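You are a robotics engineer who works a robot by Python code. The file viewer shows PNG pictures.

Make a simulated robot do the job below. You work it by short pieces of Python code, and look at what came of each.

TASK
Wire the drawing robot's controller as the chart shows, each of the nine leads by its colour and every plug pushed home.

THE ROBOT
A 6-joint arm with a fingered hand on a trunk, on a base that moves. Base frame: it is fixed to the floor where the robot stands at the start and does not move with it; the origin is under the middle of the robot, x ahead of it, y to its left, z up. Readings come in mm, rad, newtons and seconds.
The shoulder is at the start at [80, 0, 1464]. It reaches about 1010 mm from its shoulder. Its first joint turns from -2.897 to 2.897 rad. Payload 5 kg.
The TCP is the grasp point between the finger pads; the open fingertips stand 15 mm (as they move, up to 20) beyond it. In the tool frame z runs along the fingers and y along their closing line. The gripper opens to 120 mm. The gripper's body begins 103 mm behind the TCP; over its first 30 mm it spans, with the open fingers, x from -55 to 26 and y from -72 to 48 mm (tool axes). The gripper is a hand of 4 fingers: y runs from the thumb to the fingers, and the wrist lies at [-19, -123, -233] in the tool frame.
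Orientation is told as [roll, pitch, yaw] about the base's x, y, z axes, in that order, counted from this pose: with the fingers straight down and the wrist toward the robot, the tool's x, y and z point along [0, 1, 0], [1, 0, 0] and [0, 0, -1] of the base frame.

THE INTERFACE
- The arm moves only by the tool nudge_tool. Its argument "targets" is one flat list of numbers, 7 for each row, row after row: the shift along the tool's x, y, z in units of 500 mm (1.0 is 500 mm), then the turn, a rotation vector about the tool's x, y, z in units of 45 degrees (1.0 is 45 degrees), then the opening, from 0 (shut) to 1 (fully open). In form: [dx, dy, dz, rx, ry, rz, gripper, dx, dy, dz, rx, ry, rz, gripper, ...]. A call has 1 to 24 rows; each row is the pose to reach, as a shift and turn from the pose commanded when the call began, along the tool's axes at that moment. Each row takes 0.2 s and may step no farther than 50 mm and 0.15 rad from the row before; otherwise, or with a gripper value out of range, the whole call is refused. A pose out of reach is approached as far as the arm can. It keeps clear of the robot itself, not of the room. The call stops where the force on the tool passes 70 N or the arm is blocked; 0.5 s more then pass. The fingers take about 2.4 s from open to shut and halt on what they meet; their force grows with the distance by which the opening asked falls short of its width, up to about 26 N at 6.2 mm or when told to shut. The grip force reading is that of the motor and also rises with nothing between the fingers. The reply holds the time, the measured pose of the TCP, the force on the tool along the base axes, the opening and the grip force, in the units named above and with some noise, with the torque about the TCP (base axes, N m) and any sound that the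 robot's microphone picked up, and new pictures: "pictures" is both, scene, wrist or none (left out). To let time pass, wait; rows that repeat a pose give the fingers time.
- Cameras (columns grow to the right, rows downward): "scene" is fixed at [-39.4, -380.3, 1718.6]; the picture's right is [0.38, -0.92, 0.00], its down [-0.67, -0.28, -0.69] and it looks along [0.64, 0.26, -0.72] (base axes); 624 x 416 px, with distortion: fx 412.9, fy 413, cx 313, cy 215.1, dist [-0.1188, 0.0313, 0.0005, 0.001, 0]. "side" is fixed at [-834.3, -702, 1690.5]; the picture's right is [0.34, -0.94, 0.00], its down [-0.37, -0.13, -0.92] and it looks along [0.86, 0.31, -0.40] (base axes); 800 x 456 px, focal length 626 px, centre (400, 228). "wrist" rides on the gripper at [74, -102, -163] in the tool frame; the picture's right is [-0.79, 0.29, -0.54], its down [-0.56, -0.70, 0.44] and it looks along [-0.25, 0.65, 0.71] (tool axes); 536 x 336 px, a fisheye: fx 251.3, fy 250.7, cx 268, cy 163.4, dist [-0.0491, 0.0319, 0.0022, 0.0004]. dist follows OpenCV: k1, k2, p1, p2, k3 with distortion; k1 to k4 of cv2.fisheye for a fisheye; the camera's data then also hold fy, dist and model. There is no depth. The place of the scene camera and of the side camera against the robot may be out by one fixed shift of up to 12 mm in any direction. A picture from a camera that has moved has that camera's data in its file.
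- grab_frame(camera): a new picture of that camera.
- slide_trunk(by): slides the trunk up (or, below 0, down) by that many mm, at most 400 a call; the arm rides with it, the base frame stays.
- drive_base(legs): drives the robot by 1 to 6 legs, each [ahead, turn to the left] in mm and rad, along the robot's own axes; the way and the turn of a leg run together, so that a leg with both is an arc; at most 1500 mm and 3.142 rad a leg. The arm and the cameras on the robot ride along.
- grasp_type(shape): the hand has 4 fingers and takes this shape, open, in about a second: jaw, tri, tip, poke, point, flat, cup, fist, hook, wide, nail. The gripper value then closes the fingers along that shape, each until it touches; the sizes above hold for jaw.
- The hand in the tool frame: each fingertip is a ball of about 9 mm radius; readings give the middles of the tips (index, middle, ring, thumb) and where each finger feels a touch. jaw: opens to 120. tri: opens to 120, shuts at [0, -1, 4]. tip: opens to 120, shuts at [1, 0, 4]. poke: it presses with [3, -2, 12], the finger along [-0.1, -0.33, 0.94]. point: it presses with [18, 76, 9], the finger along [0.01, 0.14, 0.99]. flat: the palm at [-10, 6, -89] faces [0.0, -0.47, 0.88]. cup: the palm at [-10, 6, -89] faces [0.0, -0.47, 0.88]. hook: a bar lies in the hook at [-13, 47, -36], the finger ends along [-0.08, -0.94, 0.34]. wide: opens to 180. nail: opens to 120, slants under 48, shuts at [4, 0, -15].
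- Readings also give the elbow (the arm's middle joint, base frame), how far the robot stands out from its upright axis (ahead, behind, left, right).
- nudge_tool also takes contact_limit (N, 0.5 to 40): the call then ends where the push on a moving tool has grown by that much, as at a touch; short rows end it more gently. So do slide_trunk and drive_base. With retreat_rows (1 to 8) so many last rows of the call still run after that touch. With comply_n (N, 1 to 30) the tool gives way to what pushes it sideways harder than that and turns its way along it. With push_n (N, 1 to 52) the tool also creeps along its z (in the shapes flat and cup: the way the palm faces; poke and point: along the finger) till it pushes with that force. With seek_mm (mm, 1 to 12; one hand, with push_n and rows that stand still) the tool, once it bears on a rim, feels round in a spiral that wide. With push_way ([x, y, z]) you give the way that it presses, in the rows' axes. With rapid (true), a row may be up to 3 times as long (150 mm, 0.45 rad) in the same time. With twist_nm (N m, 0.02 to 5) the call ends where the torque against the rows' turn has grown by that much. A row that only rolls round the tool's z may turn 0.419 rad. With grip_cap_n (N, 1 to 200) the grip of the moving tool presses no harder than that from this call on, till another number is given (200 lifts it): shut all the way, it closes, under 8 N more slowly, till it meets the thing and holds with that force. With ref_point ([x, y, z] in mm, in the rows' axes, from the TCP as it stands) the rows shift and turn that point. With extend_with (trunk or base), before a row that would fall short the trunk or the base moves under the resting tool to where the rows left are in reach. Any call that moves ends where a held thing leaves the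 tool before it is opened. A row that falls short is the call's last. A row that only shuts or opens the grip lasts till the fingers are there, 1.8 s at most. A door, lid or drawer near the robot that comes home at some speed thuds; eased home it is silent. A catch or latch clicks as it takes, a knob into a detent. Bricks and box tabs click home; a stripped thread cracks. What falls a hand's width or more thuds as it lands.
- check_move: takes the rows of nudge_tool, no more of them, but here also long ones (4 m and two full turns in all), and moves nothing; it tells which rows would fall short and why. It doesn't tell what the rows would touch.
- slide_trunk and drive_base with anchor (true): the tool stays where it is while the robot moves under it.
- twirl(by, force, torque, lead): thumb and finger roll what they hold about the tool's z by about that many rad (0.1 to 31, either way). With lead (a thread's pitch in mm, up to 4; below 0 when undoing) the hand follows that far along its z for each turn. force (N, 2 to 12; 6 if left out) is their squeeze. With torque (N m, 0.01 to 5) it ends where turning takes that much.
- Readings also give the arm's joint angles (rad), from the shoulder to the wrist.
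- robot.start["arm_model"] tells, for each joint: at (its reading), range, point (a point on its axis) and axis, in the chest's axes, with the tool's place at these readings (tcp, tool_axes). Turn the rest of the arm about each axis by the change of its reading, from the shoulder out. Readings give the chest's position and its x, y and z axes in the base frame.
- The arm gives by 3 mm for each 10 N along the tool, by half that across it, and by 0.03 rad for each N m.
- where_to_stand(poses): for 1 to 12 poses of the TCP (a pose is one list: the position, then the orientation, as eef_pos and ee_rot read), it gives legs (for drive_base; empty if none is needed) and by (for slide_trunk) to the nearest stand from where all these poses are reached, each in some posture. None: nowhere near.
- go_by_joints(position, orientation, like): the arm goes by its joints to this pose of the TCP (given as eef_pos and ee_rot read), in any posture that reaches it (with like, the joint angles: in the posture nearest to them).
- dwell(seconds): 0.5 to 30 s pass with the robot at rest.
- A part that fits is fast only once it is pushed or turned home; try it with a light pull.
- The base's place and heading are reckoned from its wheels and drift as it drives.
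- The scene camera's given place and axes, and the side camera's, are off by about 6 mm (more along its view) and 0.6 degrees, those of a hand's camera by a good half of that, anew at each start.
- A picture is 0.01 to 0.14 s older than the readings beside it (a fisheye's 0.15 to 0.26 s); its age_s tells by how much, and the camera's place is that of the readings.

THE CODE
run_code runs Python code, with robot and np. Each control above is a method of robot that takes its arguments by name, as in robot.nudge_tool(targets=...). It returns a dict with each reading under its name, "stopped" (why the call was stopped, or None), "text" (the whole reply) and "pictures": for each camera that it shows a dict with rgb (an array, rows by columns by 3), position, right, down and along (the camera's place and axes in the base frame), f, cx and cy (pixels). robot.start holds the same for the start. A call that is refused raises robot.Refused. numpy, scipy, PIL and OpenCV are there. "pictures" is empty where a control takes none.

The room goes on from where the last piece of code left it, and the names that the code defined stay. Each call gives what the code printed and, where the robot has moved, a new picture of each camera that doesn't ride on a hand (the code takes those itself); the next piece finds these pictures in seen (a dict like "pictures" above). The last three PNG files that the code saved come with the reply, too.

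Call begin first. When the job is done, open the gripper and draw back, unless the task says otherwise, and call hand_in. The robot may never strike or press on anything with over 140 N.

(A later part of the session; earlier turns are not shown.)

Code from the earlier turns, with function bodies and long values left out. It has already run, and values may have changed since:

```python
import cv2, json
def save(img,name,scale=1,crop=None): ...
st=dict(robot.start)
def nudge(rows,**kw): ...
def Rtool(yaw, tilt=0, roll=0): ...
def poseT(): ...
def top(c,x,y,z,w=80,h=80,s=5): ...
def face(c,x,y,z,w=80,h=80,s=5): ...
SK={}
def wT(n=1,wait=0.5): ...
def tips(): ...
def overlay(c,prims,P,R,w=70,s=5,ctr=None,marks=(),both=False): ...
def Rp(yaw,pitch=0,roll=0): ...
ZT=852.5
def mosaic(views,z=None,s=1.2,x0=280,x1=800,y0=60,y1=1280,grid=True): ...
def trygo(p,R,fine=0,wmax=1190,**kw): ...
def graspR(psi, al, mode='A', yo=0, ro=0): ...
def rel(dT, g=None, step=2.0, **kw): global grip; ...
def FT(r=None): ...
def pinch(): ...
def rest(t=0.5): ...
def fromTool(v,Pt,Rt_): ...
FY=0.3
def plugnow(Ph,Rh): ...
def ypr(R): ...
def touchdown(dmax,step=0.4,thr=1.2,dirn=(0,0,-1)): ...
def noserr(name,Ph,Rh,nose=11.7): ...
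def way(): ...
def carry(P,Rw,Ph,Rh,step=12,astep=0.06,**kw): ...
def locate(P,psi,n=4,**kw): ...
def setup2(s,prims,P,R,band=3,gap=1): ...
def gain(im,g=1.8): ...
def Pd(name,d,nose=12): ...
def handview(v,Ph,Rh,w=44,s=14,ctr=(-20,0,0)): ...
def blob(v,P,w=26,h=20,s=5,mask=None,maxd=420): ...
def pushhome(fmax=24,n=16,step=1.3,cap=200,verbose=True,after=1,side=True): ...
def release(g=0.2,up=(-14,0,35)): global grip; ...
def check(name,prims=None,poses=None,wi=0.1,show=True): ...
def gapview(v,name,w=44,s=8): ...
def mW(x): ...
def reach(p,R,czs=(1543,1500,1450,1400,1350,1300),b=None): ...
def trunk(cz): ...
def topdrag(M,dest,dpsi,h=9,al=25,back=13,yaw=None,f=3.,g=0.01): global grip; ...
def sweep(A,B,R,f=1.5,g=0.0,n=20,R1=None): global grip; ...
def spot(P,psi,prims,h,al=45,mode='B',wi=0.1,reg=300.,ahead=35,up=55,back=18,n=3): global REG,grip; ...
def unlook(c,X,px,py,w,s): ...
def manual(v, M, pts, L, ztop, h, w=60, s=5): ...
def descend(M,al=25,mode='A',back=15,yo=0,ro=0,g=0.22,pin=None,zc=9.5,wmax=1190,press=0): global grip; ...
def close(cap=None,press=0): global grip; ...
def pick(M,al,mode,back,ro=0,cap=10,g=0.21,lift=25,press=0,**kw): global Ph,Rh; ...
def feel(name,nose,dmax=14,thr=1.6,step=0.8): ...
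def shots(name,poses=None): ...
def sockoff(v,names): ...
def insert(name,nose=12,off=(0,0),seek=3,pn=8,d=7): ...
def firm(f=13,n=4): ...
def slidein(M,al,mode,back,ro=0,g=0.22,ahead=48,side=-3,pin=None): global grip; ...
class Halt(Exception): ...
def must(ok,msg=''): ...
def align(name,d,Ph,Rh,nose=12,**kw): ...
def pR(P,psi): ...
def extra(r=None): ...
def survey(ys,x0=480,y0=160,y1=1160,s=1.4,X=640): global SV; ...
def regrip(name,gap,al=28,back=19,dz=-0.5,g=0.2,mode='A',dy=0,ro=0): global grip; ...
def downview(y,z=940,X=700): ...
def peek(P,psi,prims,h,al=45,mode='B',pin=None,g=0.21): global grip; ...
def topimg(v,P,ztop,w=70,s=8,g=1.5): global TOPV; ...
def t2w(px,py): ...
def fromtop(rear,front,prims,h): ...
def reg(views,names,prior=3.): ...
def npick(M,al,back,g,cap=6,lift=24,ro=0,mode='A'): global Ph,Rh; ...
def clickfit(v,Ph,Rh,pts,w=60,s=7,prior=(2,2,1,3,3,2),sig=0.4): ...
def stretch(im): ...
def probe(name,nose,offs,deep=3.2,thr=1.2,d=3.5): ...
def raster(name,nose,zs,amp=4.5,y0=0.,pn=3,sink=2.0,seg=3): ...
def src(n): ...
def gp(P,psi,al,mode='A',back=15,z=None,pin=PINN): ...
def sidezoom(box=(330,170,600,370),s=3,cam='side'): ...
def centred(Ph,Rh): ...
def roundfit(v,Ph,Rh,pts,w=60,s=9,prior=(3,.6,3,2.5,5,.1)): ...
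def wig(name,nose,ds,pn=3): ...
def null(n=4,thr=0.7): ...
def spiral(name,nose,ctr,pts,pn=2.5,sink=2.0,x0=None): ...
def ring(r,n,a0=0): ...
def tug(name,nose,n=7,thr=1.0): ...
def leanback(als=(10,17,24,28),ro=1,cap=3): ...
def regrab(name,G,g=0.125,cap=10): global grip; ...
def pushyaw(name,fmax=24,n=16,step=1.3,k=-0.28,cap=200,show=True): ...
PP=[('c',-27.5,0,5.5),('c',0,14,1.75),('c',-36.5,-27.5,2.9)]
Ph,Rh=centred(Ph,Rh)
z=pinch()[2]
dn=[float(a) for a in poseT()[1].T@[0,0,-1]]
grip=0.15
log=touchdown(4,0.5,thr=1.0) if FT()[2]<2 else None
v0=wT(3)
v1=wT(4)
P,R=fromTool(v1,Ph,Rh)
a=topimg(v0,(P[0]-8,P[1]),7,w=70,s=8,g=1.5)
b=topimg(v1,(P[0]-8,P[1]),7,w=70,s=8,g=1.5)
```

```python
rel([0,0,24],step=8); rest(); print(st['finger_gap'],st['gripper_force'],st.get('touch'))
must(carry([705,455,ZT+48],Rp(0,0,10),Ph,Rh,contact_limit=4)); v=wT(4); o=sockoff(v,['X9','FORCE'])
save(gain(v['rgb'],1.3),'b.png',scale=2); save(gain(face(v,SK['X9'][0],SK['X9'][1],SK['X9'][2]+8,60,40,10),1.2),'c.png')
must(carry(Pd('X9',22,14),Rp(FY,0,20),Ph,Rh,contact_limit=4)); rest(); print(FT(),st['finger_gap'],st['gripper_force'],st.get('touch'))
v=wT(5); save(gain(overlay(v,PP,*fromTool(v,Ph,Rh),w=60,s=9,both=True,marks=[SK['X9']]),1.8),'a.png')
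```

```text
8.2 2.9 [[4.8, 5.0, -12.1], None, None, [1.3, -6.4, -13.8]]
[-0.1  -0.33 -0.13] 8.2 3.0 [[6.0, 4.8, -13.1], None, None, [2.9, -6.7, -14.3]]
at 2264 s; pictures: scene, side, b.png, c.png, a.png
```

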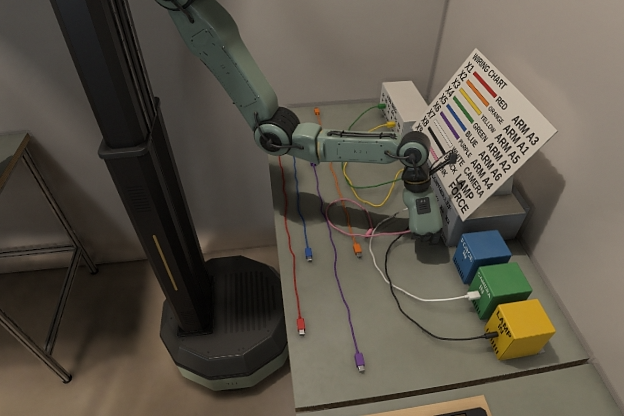

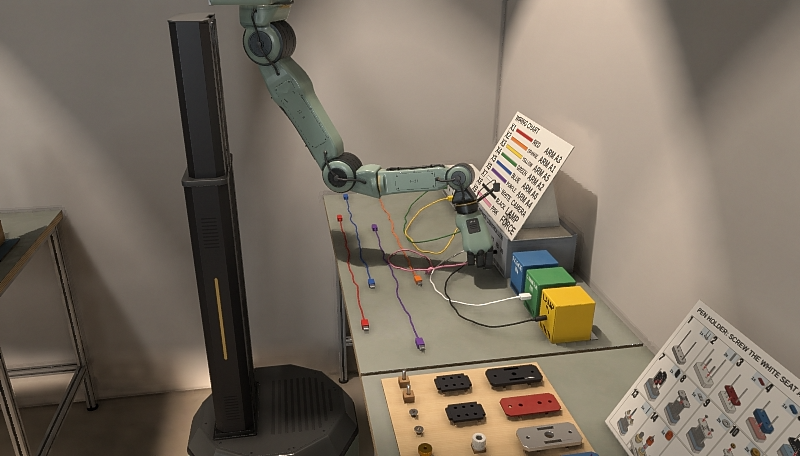

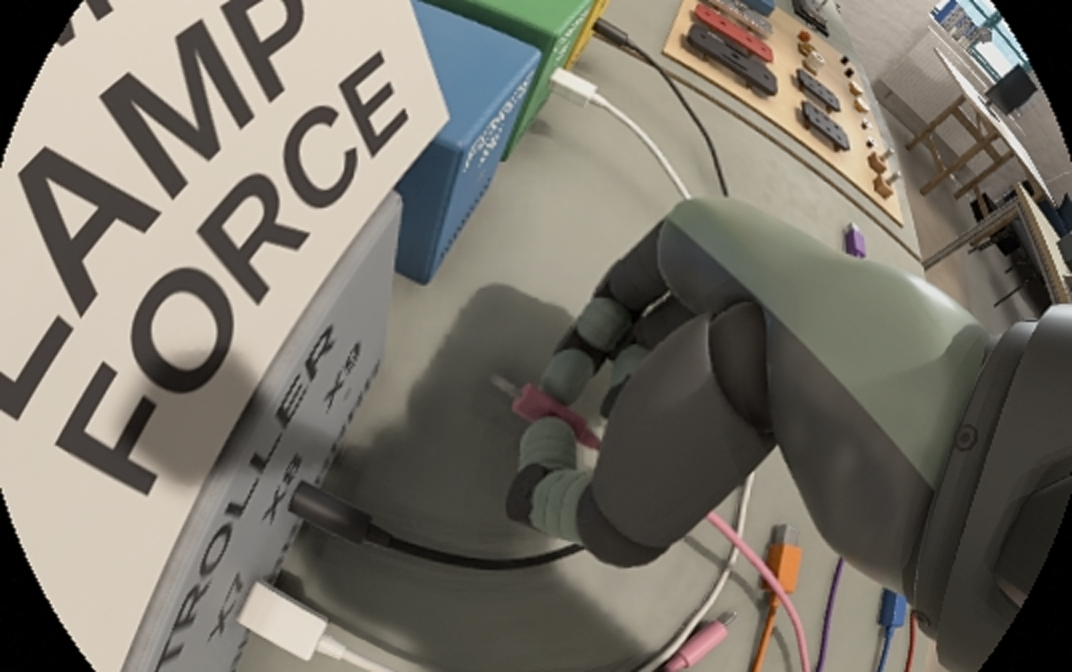

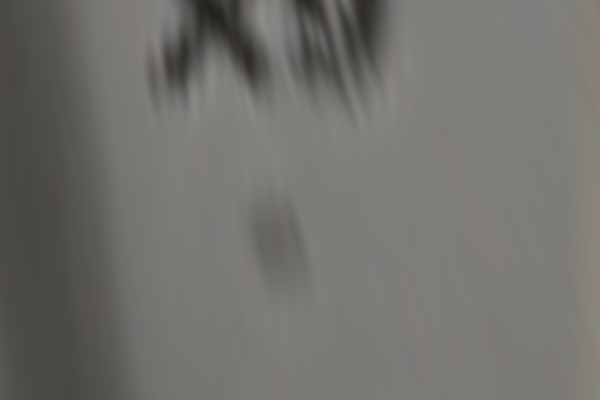

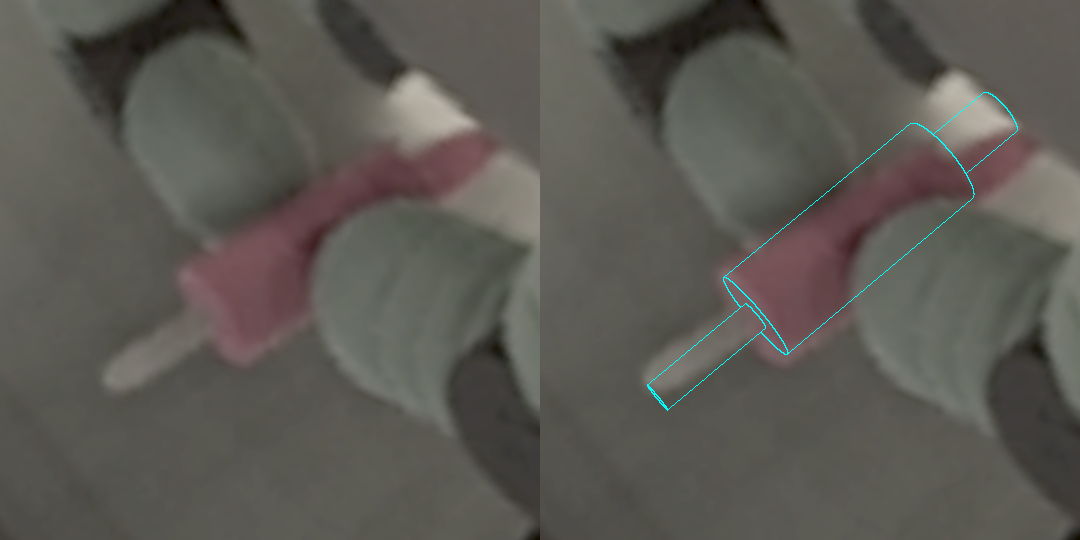

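```python
S=SK['X9']; im=gain(top(v,S[0]-25,S[1]+25,900.5,100,80,9),1.7).copy(); TOPV=(S[0]-25,S[1]+25,80,9)
def w2t(P,c,w,h,s): return (int((c[1]+w/2-P[1])*s),int((c[0]+h/2-P[0])*s))
for k in ('X8','X9'):
    for dx in (0,-27.5): cv2.drawMarker(im,w2t(SK[k]+[dx,0,0],(S[0]-25,S[1]+25),100,80,9),(0,255,255),cv2.MARKER_CROSS,14,1)
save(im,'a.png'); print(v['position'],SK['X8'],SK['X9'],im.shape)
Ph2,Rh2=roundfit(v,Ph,Rh,[(14,(106,385)),(0,(211,317)),(-27.5,(420,192))],prior=(3,.6,1.,3,12,.1)); centred(Ph2,Rh2); print(ypr(fromTool(v,Ph2,Rh2)[1]),noserr('X9',Ph2,Rh2,14))
save(gain(overlay(v,PP,*fromTool(v,Ph2,Rh2),w=60,s=9,both=True,marks=[SK['X9']]),1.8),'b.png')
```

```text
[ 751.59  522.44 1091.36] [764.16 524.65 900.54] [764.6  482.8  900.28] (720, 900, 3)
axis at pinch (tool) [  3.98  -2.07 -14.2 ] mid [  4.08  -1.45 -14.68] back 14.302937367161267
roundfit [ 0.24  1.51 -2.08 -5.48  5.66  0.  ] 0.519057255488363
axis at pinch (tool) [  3.93  -2.93 -12.04] mid [  4.08  -1.45 -14.68] back 14.145415135247534
[-6.64  3.43 20.17] [-24.75  -1.63   0.81]
at 2264 s; pictures: a.png, b.png
```

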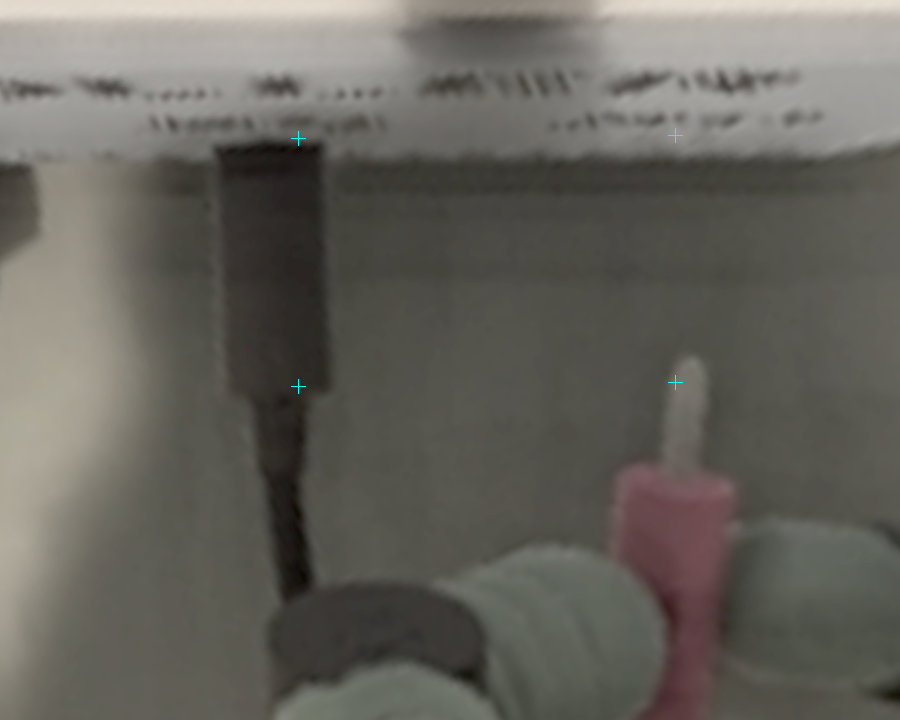

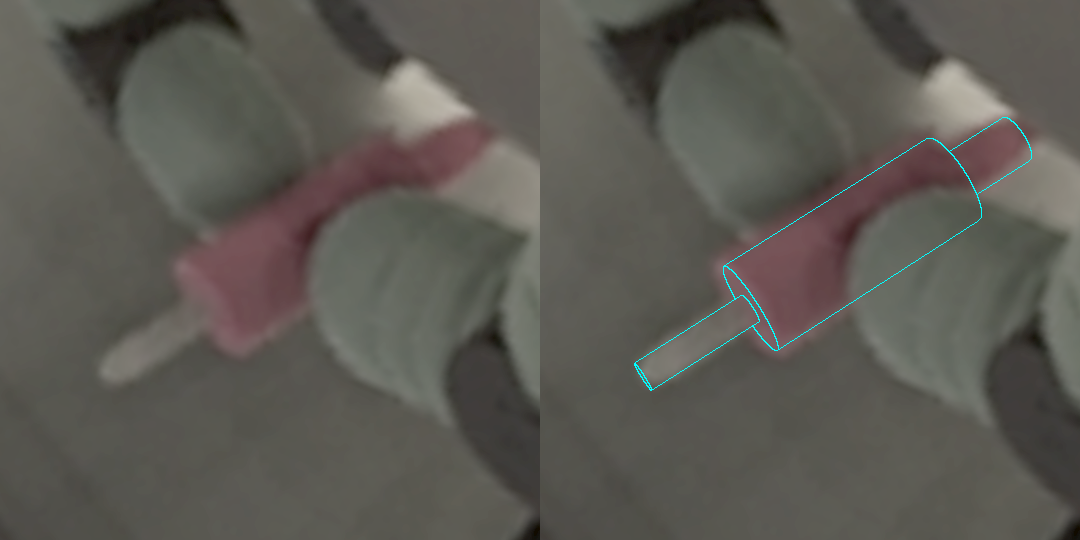

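```python
for k in SK: SK[k]=SK[k]+np.array([-0.7,2.7,0])
tipn=Ph2+Rh2@[14,0,0]; Rt=poseT()[1]; Rh=Rt.T@Rp(-6,0,20); Ph=tipn-Rh@[14,0,0]
must(carry(Pd('X9',20,14)+[0,0,-2.5],Rp(FY,0,20),Ph,Rh,contact_limit=4)); rest()
def topmark(v,name,nose=14,others=(),dy=20,s=8):
    S=SK[name]; c=(S[0]-22,S[1]+dy); im=gain(top(v,c[0],c[1],900.5,80,64,s),1.7).copy()
    for k in (name,)+tuple(others):
        for dx in (0,-27.5): cv2.drawMarker(im,w2t(SK[k]+[dx,0,0],c,80,64,s),(0,255,255),cv2.MARKER_CROSS,14,1)
    P,R=fromTool(v,Ph,Rh); T=P+R@[nose,0,0]; T=v['position']+(T-v['position'])*(900.5-v['position'][2])/(T[2]-v['position'][2]); cv2.drawMarker(im,w2t(T,c,80,64,s),(255,255,0),cv2.MARKER_CROSS,14,1)
    return im
print(align('X9',13,Ph,Rh,14,off=(0,-2.5),n=3,tol=0.5)); v=wT(4); save(topmark(v,'X9',others=['X8']),'a.png'); print(FT(),st['finger_gap'],st['gripper_force'])
```

```text
[-13.05   0.47  -0.62]
[-0.05  0.06 -0.04] 6.7 2.2
at 2271 s; pictures: scene, side, a.png
```

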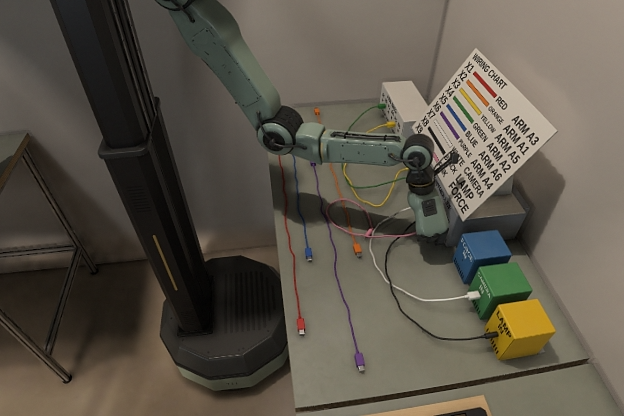

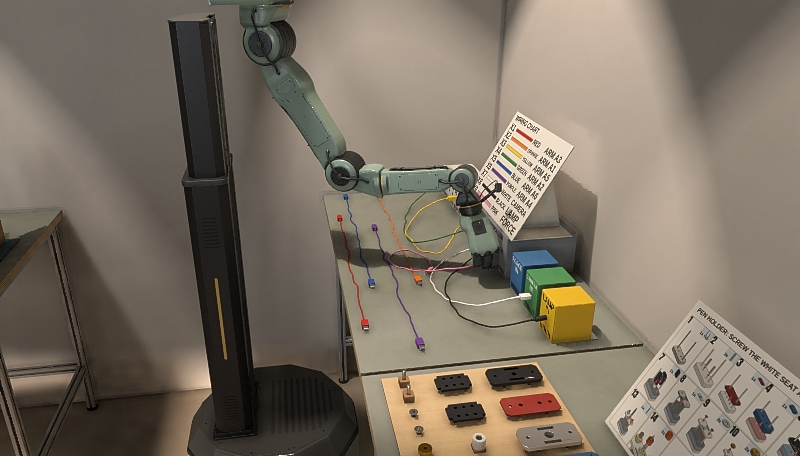

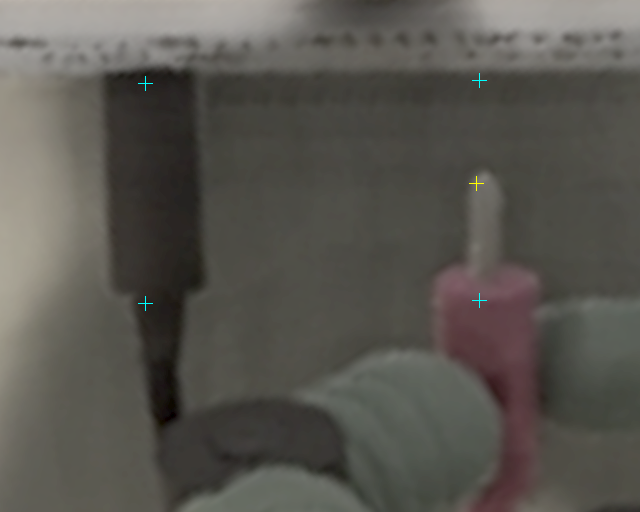

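```python
def creep(name,nose,xmax=6,thr=1.0,step=0.8,n=30):
    rest(1.0); F0=FT(); log=[]
    for i in range(n):
        rel([step,0,0],step=1); rest(); F=FT()-F0; e=noserr(name,Ph,Rh,nose); log.append('(%.1f|%.1f %.1f %.1f)'%(e[0],*F))
        if F[0]<-thr or e[0]>xmax: break
    print(' '.join(log[-7:]),e,st['finger_gap'],st['gripper_force']); return e,F
rel([7,0,0],step=1.5); e,F=creep('X9',14,xmax=5)
v=wT(3); save(topmark(v,'X9',others=['X8']),'a.png')
```

```text
(-1.3|-0.3 0.3 0.2) (-2.5|-0.4 -0.0 0.0) (-1.1|-0.3 -0.3 0.1) (-1.2|0.0 -0.1 0.4) (-0.9|0.2 -0.2 0.3) (0.9|-0.2 0.2 0.3) (1.3|-1.1 -0.3 -0.1) [ 1.29 -0.83 -1.03] 6.1 3.0
at 2283 s; pictures: scene, side, a.png
```

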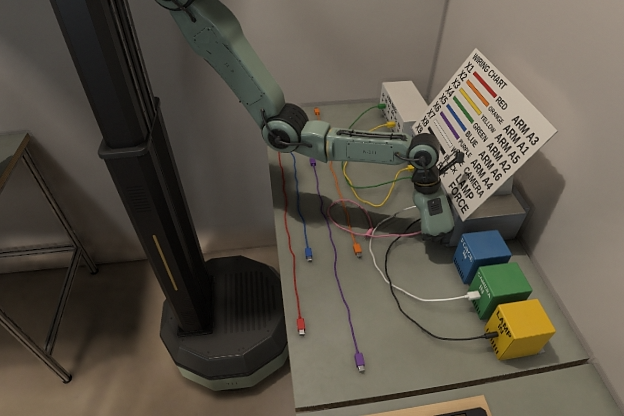

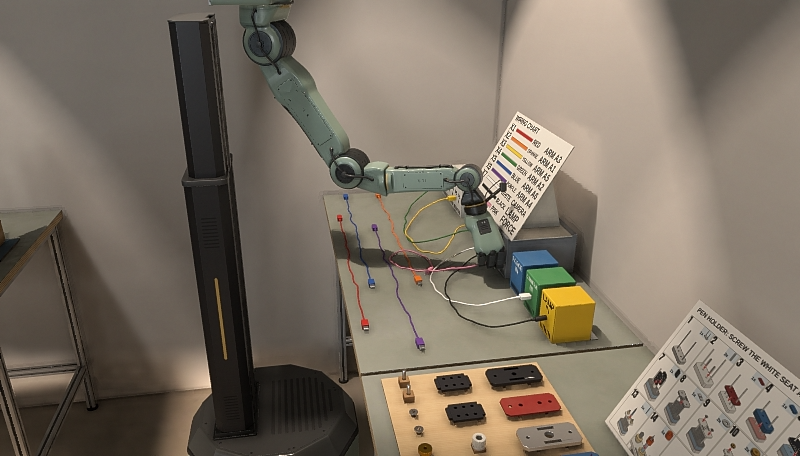

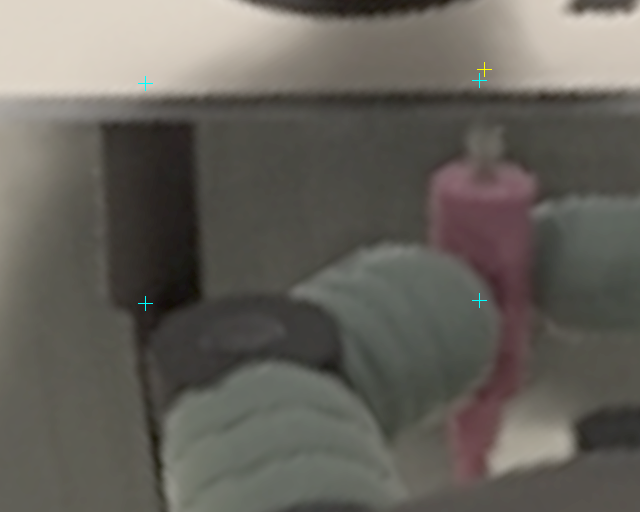

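```python
def tmid():
    p,R=poseT(); tc=st.get('touch'); return p+R@((np.array(tc[0])+np.array(tc[3]))/2) if tc and tc[0] and tc[3] else pinch()
print(tmid()-SK['X9']); ims=[]
for i in range(4):
    dt=poseT()[1].T@np.array([0,-0.2,1.3]); n=3
    nudge([list(dt*min(j,n)/n/500)+[0,0,0,grip] for j in range(1,n+4)],push_n=1.5,push_way=way()); rest(); print(tmid()-SK['X9'],FT(),st['finger_gap'],st['gripper_force'])
    v=wT(3); ims.append(topmark(v,'X9',others=['X8'],s=6))
    if tmid()[2]>SK['X9'][2]+0.3: break
save(np.hstack(ims),'a.png')
```

```text
[-26.29  -3.41  -2.75]
[-25.85  -1.9   -1.57] [-1.37 -0.2  -0.86] 5.8 3.2
[-25.84  -0.13   0.41] [-2.42 -0.21 -0.49] 5.5 3.0
at 2288 s; pictures: scene, side, a.png
```

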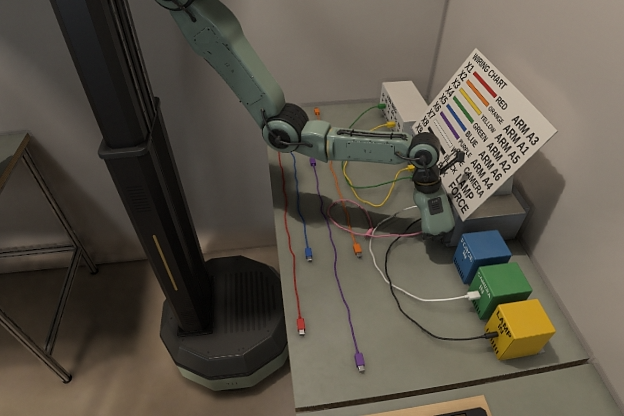

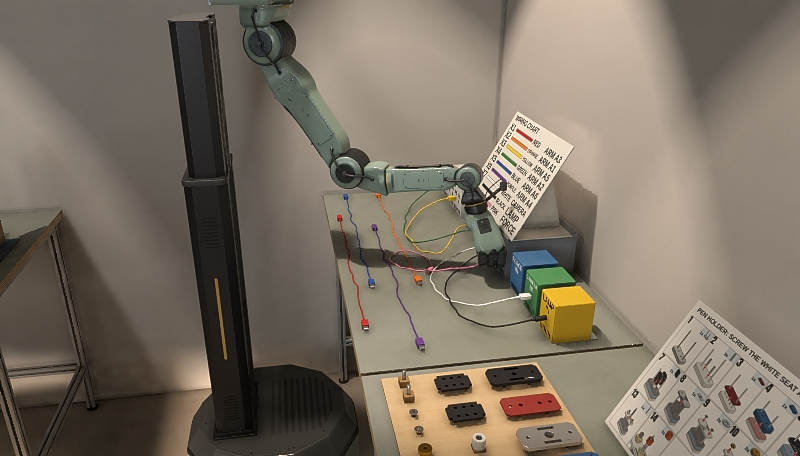

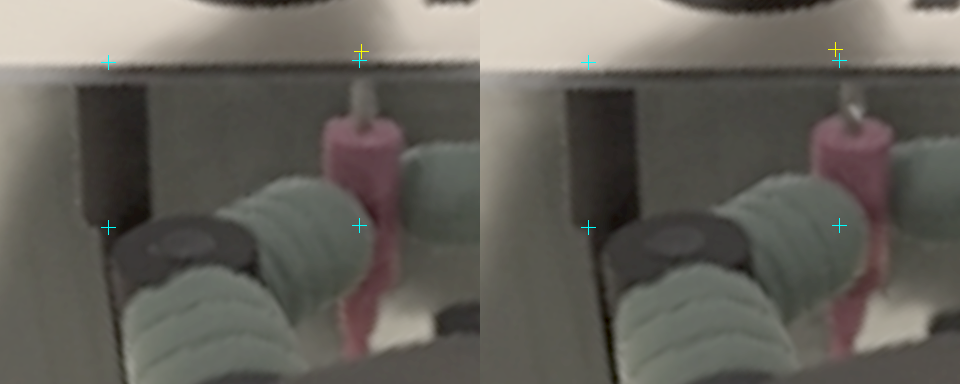

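```python
rel([-25,0,0],step=3); rest(); print(FT(),st['finger_gap'],st['gripper_force'],st.get('touch'))
v=wT(3); save(gain(overlay(v,PP,*fromTool(v,Ph,Rh),w=60,s=7,both=True),1.8),'a.png')
Rh=Rtool(-90,12).T@Rp(0); Rh=graspR(0,12,'A',0,1).T; t=tips(); Ph=(t[0]+t[3])/2+[0,0,2.5]+Rh[:,0]*14.5
must(carry([660,420,ZT+45],Rp(0),Ph,Rh,contact_limit=4)); v=wT(3)
must(carry([560,400,ZT+45],Rp(0),Ph,Rh,contact_limit=4)); v2=wT(4)
save(gain(mosaic([v2,v],z=ZT+2,s=4,x0=500,x1=680,y0=300,y1=560),1.4),'b.png'); save(gain(v2['rgb'],1.3),'c.png',scale=2); print(st['finger_gap'],st['gripper_force'],st.get('touch'))
```

```text
[ 0.02 -0.26  0.17] 5.0 3.1 [[5.1, 4.1, -12.3], None, None, [4.1, -7.1, -13.2]]
5.4 3.3 [[3.9, 4.7, -11.9], None, None, [4.4, -6.9, -12.7]]
at 2301 s; pictures: scene, side, a.png, b.png, c.png
```

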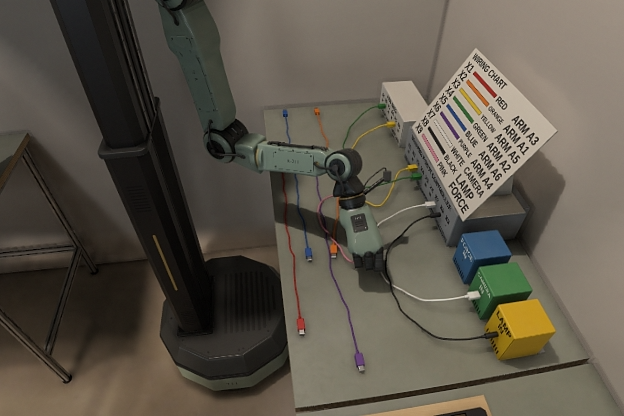

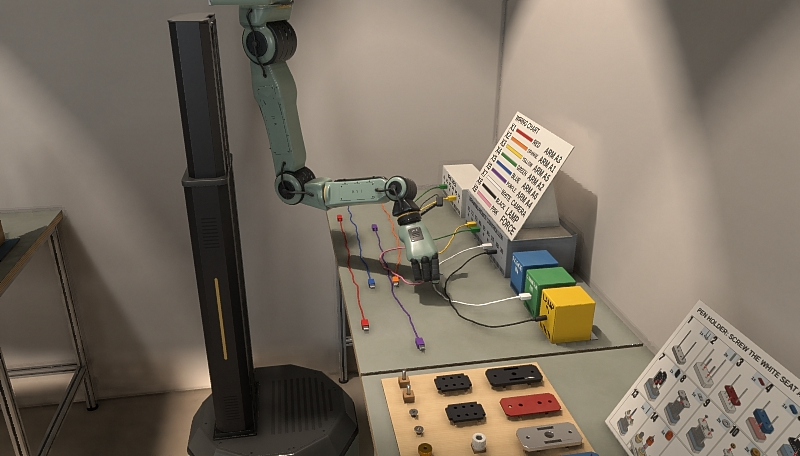

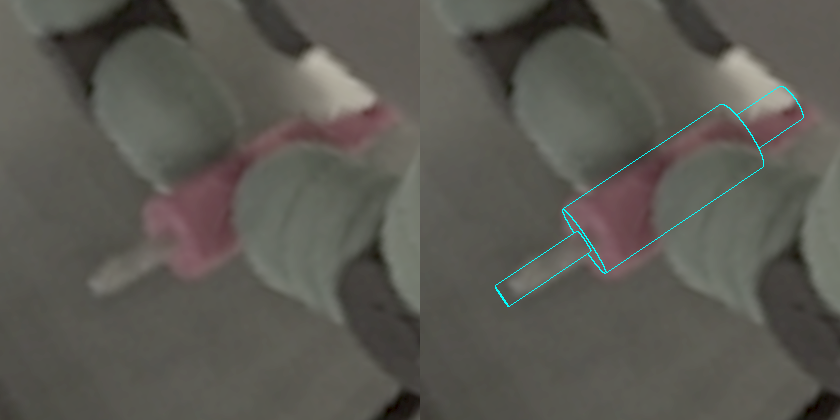

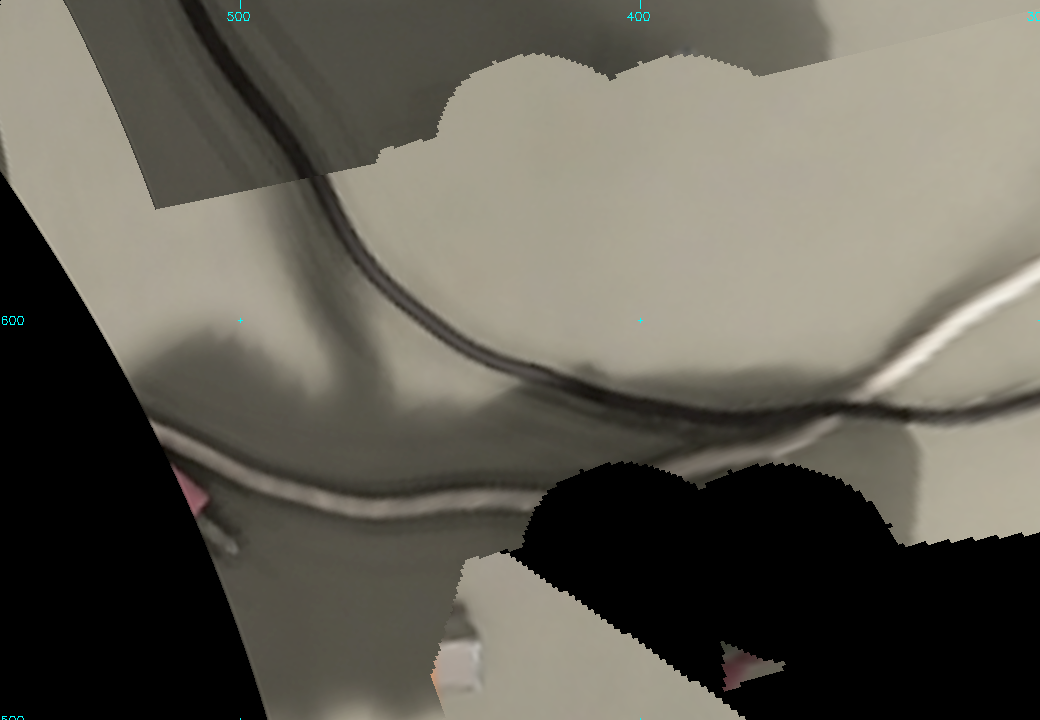

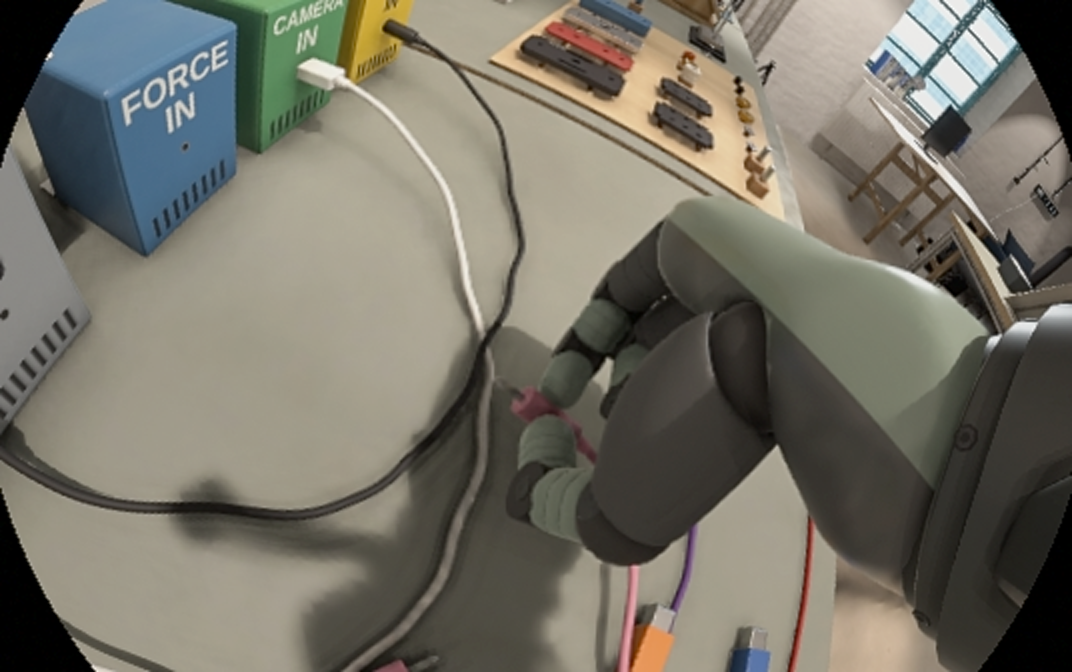

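```python
G=np.array([569.,416.,ZT+26]); p,R=poseT(); pin=R.T@(pinch()-p)
must(trygo(G+[0,0,14]-R@pin,R,fine=1,contact_limit=4)); must(trygo(G-R@pin,R,fine=2,contact_limit=3)); v0=wT(3)
log=touchdown(17,1.0,thr=1.5); print(log[-5:],pinch()-[0,0,ZT],FT(),st['finger_gap'],st['gripper_force'],st.get('touch'))
v1=wT(4); a=topimg(v0,(572,416),6,w=70,s=8,g=1.7); b=topimg(v1,(572,416),9,w=70,s=8,g=1.7); save(np.hstack([a,b]),'a.png')
```

```text
[(853.1, 0.25), (850.6, 0.12), (850.5, 0.5), (848.3, 0.7), (849.3, 1.75)] [571.07 417.67  12.42] [0.29 0.38 1.69] 5.8 3.4 [[3.7, 3.7, -9.7], None, None, [2.5, -6.6, -11.0]]
at 2322 s; pictures: scene, side, a.png
```

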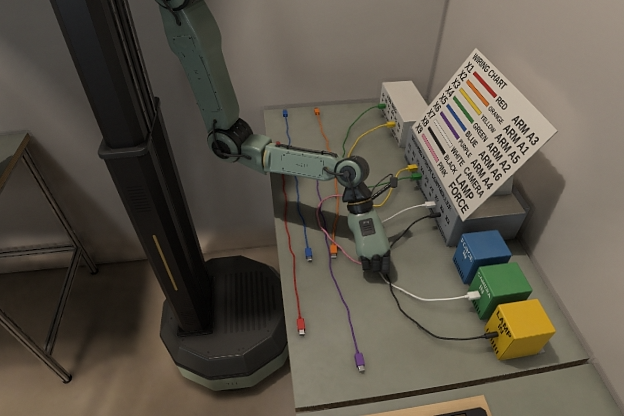

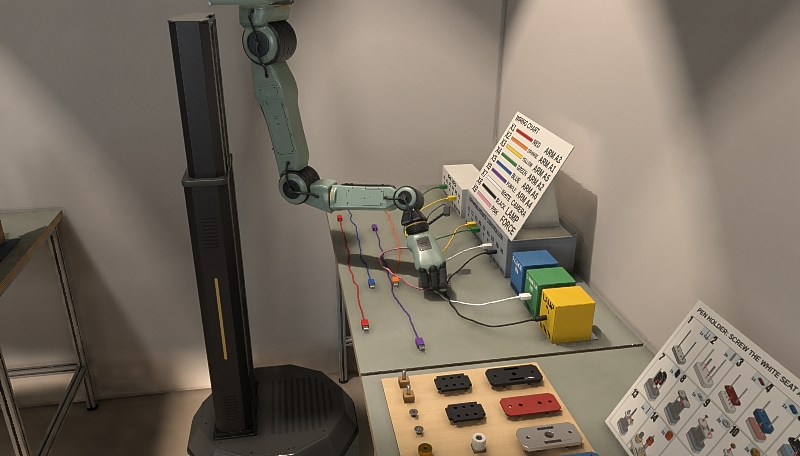

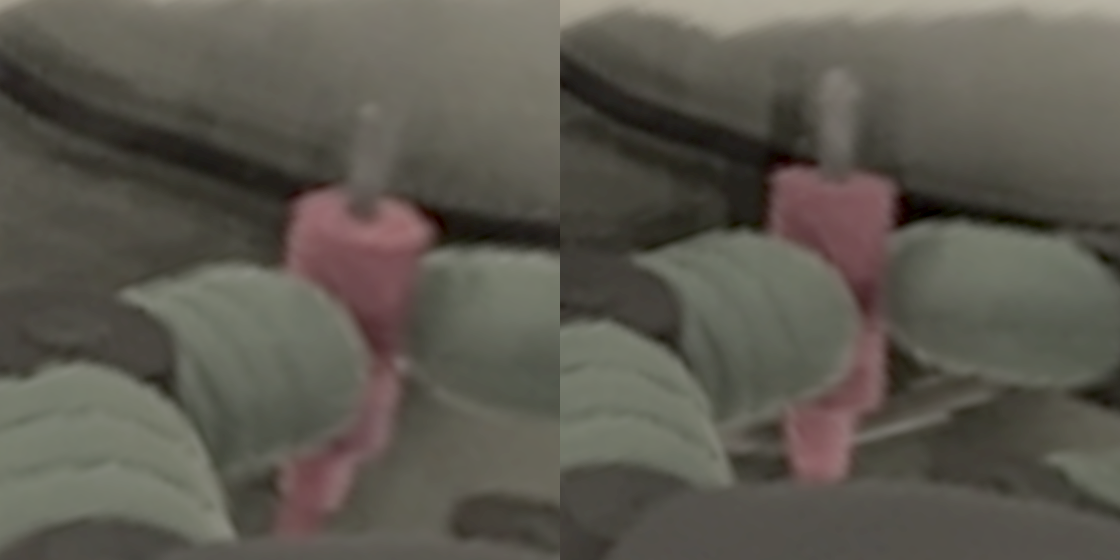

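```python
dn=[float(a) for a in poseT()[1].T@[0,0,-1]]
nudge([[0]*6+[0.]]*14,grip_cap_n=1.0,push_n=4,push_way=dn); rest(); print(pinch()[2]-ZT,FT(),st['finger_gap'],st['gripper_force'],st.get('touch'))
v0=wT(3)
nudge([[0]*6+[0.]]*8,grip_cap_n=6,push_n=3,push_way=dn); rest(); print(pinch()[2]-ZT,FT(),st['finger_gap'],st['gripper_force'],st.get('touch'),tips()[[0,3]])
v1=wT(4); a=topimg(v0,(572,416),9,w=70,s=8,g=1.7); b=topimg(v1,(572,416),9,w=70,s=8,g=1.7); save(np.hstack([a,b]),'a.png')
```

```text
11.855648388895474 [0.36 0.28 3.87] 5.9 0.9 [[5.2, 3.2, -11.7], None, None, [2.9, -6.8, -13.2]]
11.692783108187768 [0.78 0.82 2.71] 4.8 6.0 [[3.5, 4.3, -10.3], None, None, [2.1, -7.6, -12.2]] [[  5.9   9.7 -14.2]
 [  2.9 -13.5 -16.8]]
at 2329 s; pictures: scene, side, a.png
```

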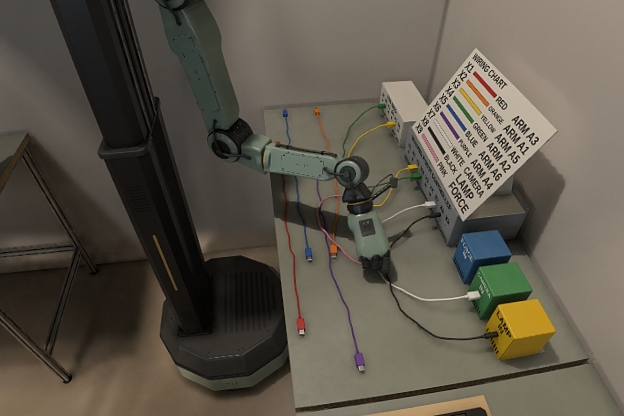

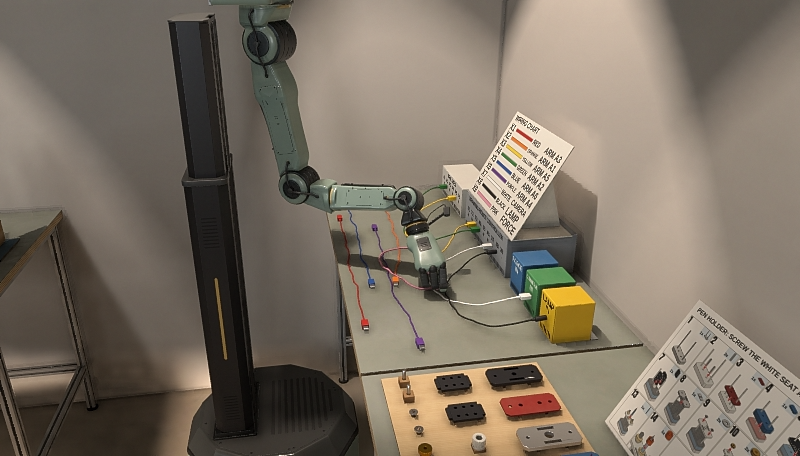

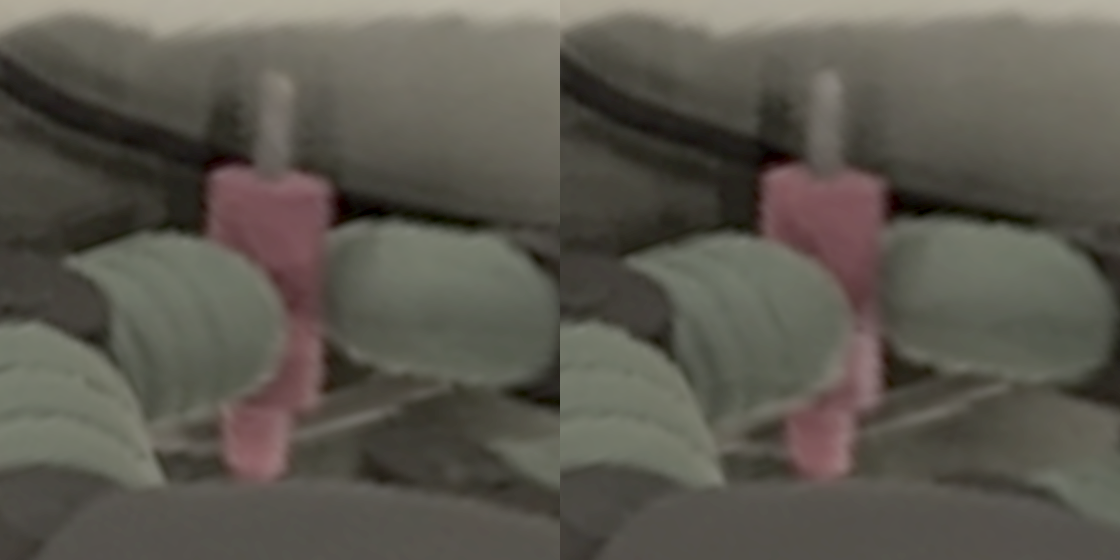

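```python
print(st['time_s'] if 'time_s' in st else '',pinch()-[0,0,ZT],FT())
grip=0.11; nudge([[0]*6+[grip]]*2); rest(); print(FT(),pinch()[2]-ZT,st['finger_gap'],st.get('touch'))
log=touchdown(7,0.6,thr=2.0); print(log[-4:],FT(),pinch()[2]-ZT,st.get('touch'))
v0=wT(3); close(cap=6,press=3); v1=wT(4); print(pinch()[2]-ZT,tips()[[0,3]])
a=topimg(v0,(572,416),9,w=70,s=8,g=1.7); b=topimg(v1,(572,416),9,w=70,s=8,g=1.7); save(np.hstack([a,b]),'a.png')
```

```text
2329.2 [570.82 417.84  11.69] [0.12 0.87 2.9 ]
[ 0.1   0.15 -0.12] 10.474282172129278 11.4 None
[(845.0, 0.04), (845.0, 0.49), (844.5, 1.44), (844.5, 2.66)] [-0.02  0.07  2.68] 8.321400317787834 [[4.7, 11.2, -9.3], None, None, [-1.4, -7.7, -10.1]]
gripped 9.7 5.4 [0.23 0.59 3.28] [[5.2, 6.0, -13.9], None, None, [1.5, -7.3, -14.0]] []
7.770663721884148 [[  5.4  11.1 -14.8]
 [  2.4 -15.  -18.4]]
at 2344 s; pictures: scene, side, a.png
```

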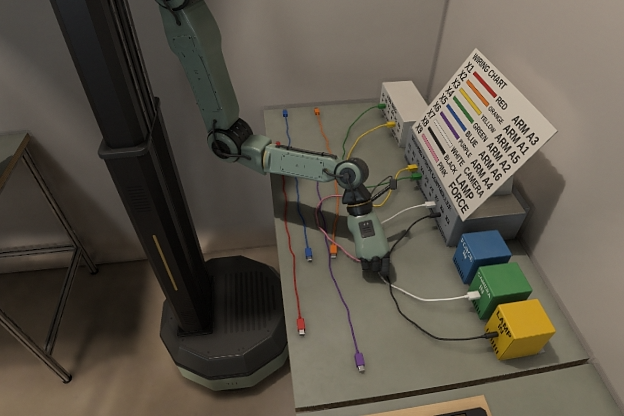

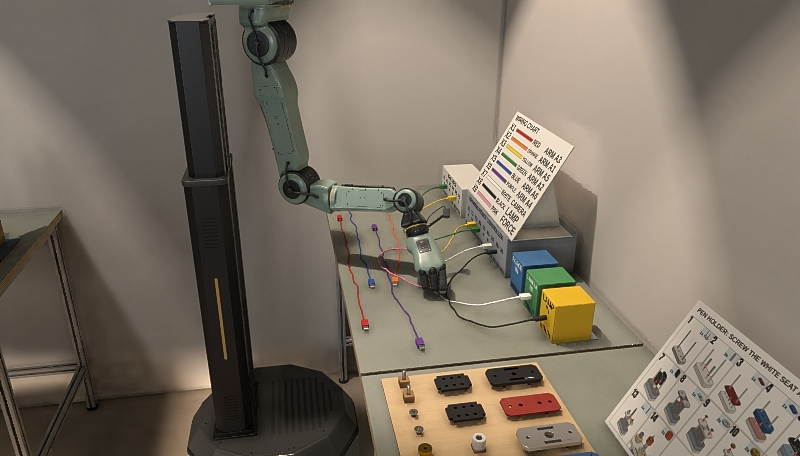

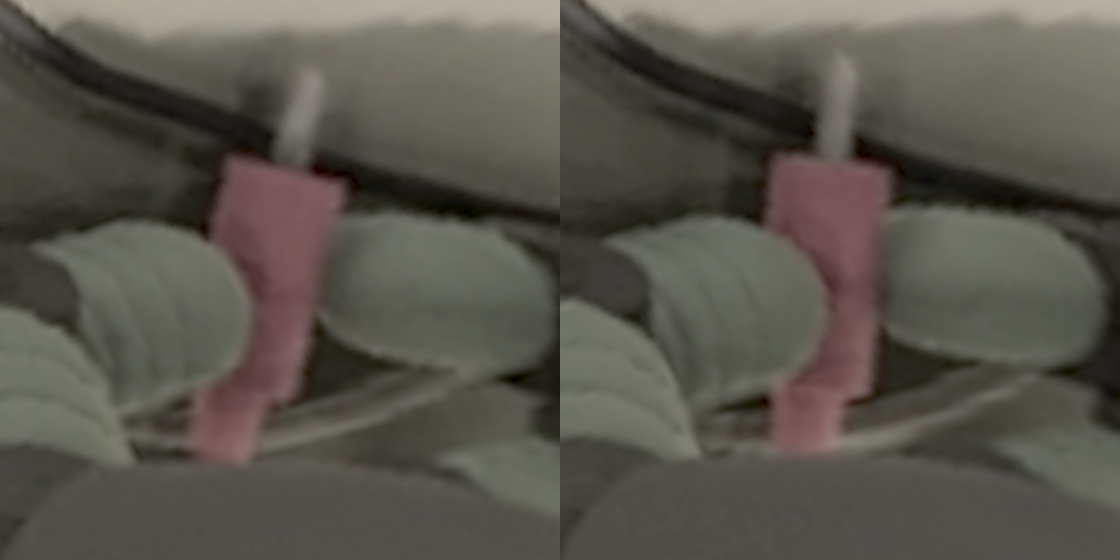

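```python
nudge([[0]*6+[0.]]*4,grip_cap_n=10); rest(); print(st['finger_gap'],st['gripper_force'],st.get('touch'),FT())
v1=wT(3); P,R=plugnow(Ph,Rh)
topimg(v1,(572,416),7.5,w=70,s=8); 
rel([0,0,12],step=4); rest(); print(st['finger_gap'],st['gripper_force'],st.get('touch'),FT()); v2=wT(3)
rel([20,0,24],step=6,contact_limit=3); rest(); print(st['finger_gap'],st['gripper_force'],st.get('touch'),FT()); v3=wT(4)
t=tips(); Ph=(t[0]+t[3])/2+[0,0,1.5]+Rh[:,0]*14.5
save(gain(np.hstack([overlay(vv,PP,*fromTool(vv,Ph,Rh),w=60,s=7) for vv in (v1,v2,v3)]),1.7),'a.png'); save(gain(v3['rgb'],1.3),'b.png',scale=2)
```

```text
7.6 10.1 [[4.8, 4.9, -13.9], None, None, [2.1, -7.2, -15.1]] [-0.41  0.54  3.42]
7.0 10.5 [[4.8, 4.1, -13.2], None, None, [2.3, -5.5, -15.2]] [-0.08  0.08 -0.06]
5.2 9.6 [[5.1, 4.3, -12.9], None, None, [2.0, -6.2, -13.8]] [ 0.32  0.44 -0.22]
at 2353 s; pictures: scene, side, a.png, b.png
```

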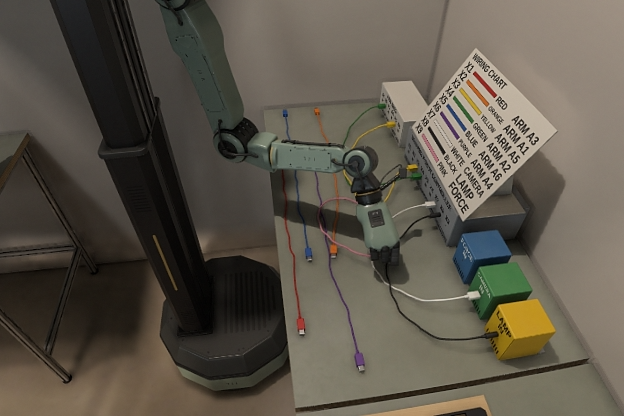

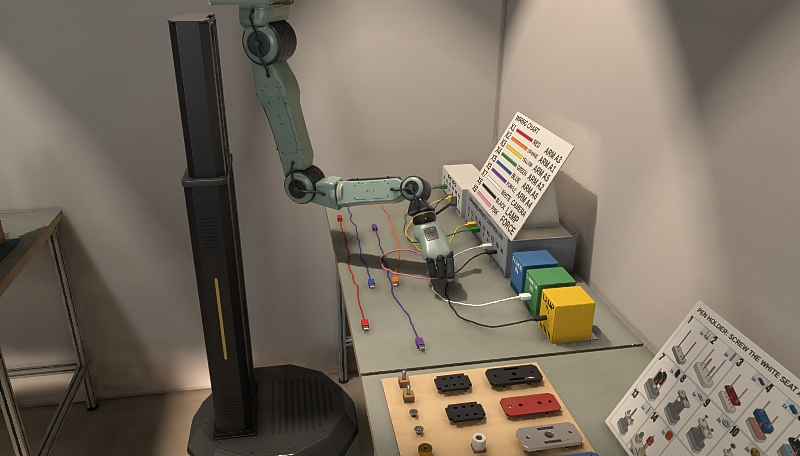

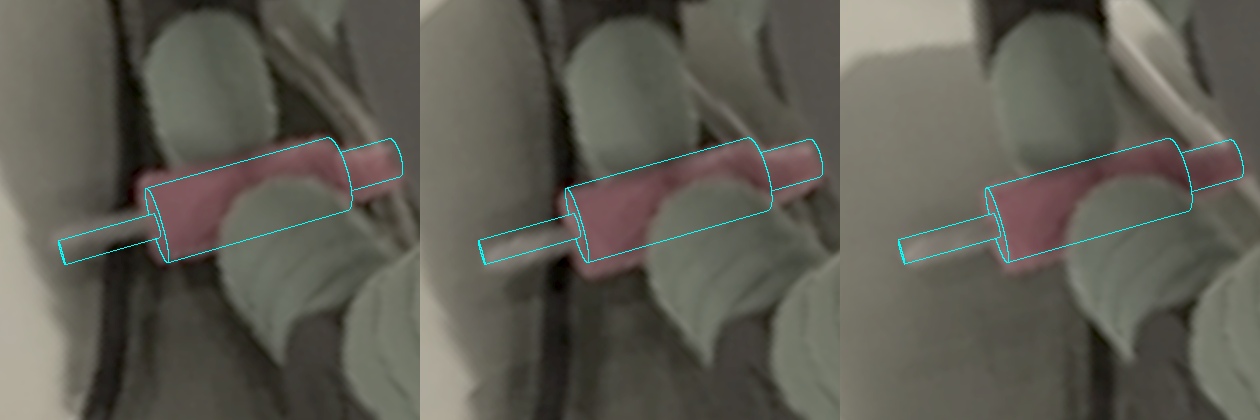

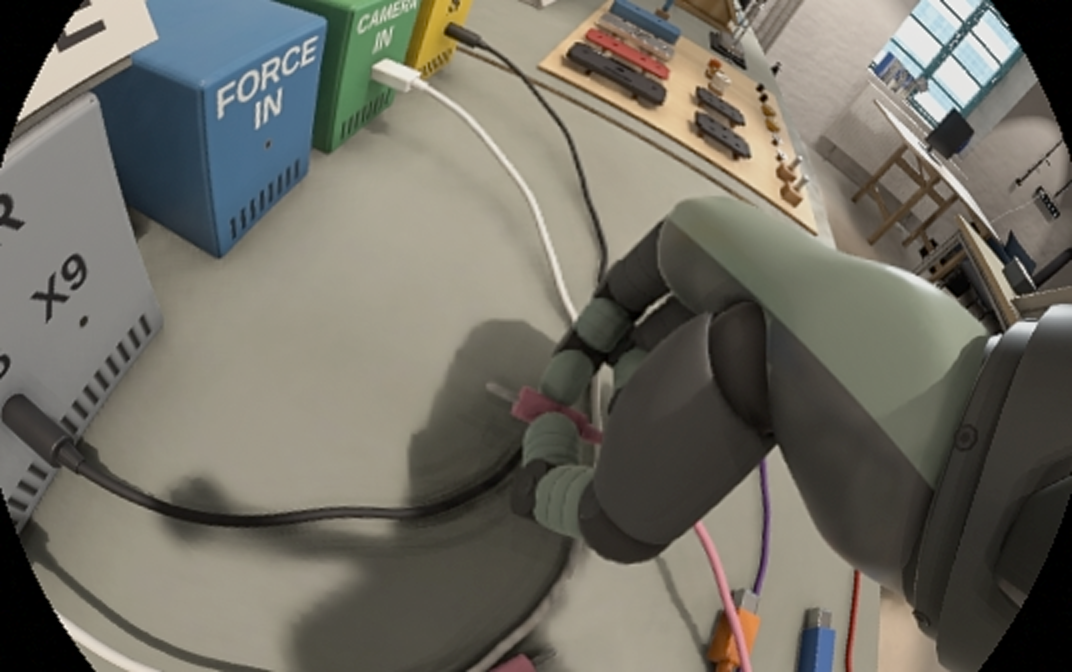

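```python
nudge([[0]*6+[0.]]*2,grip_cap_n=7)
vs=[v3]
must(carry([640,440,ZT+52],Rp(0,0,5),Ph,Rh,contact_limit=4)); vs.append(wT(3))
for vv in vs: print(sockoff(vv,['X9','FORCE']))
must(carry(Pd('X9',30,14),Rp(FY,0,18),Ph,Rh,contact_limit=4)); must(carry(Pd('X9',18,14),Rp(FY,0,18),Ph,Rh,contact_limit=4)); rest(); print(FT(),st['finger_gap'],st['gripper_force'],st.get('touch'),tmid()-SK['X9'])
v=wT(5); save(gain(overlay(v,PP,*fromTool(v,Ph,Rh),w=60,s=9,both=True,marks=[SK['X9']]),1.8),'a.png'); save(topmark(v,'X9',others=['X8']),'b.png')
```

```text
X9 [ 0.   -0.26  2.1 ]
  FORCE [0.   0.99 1.89]
[0.   0.37 1.99]
  X9 [ 0.   -0.13  3.82]
  FORCE [0.   2.03 3.81]
[0.   0.95 3.81]
[-0.06 -0.51 -0.38] 6.3 3.4 [[4.5, 4.7, -12.9], None, None, [2.4, -6.1, -12.8]] [-47.02  -1.58  -4.18]
at 2363 s; pictures: scene, side, a.png, b.png
```

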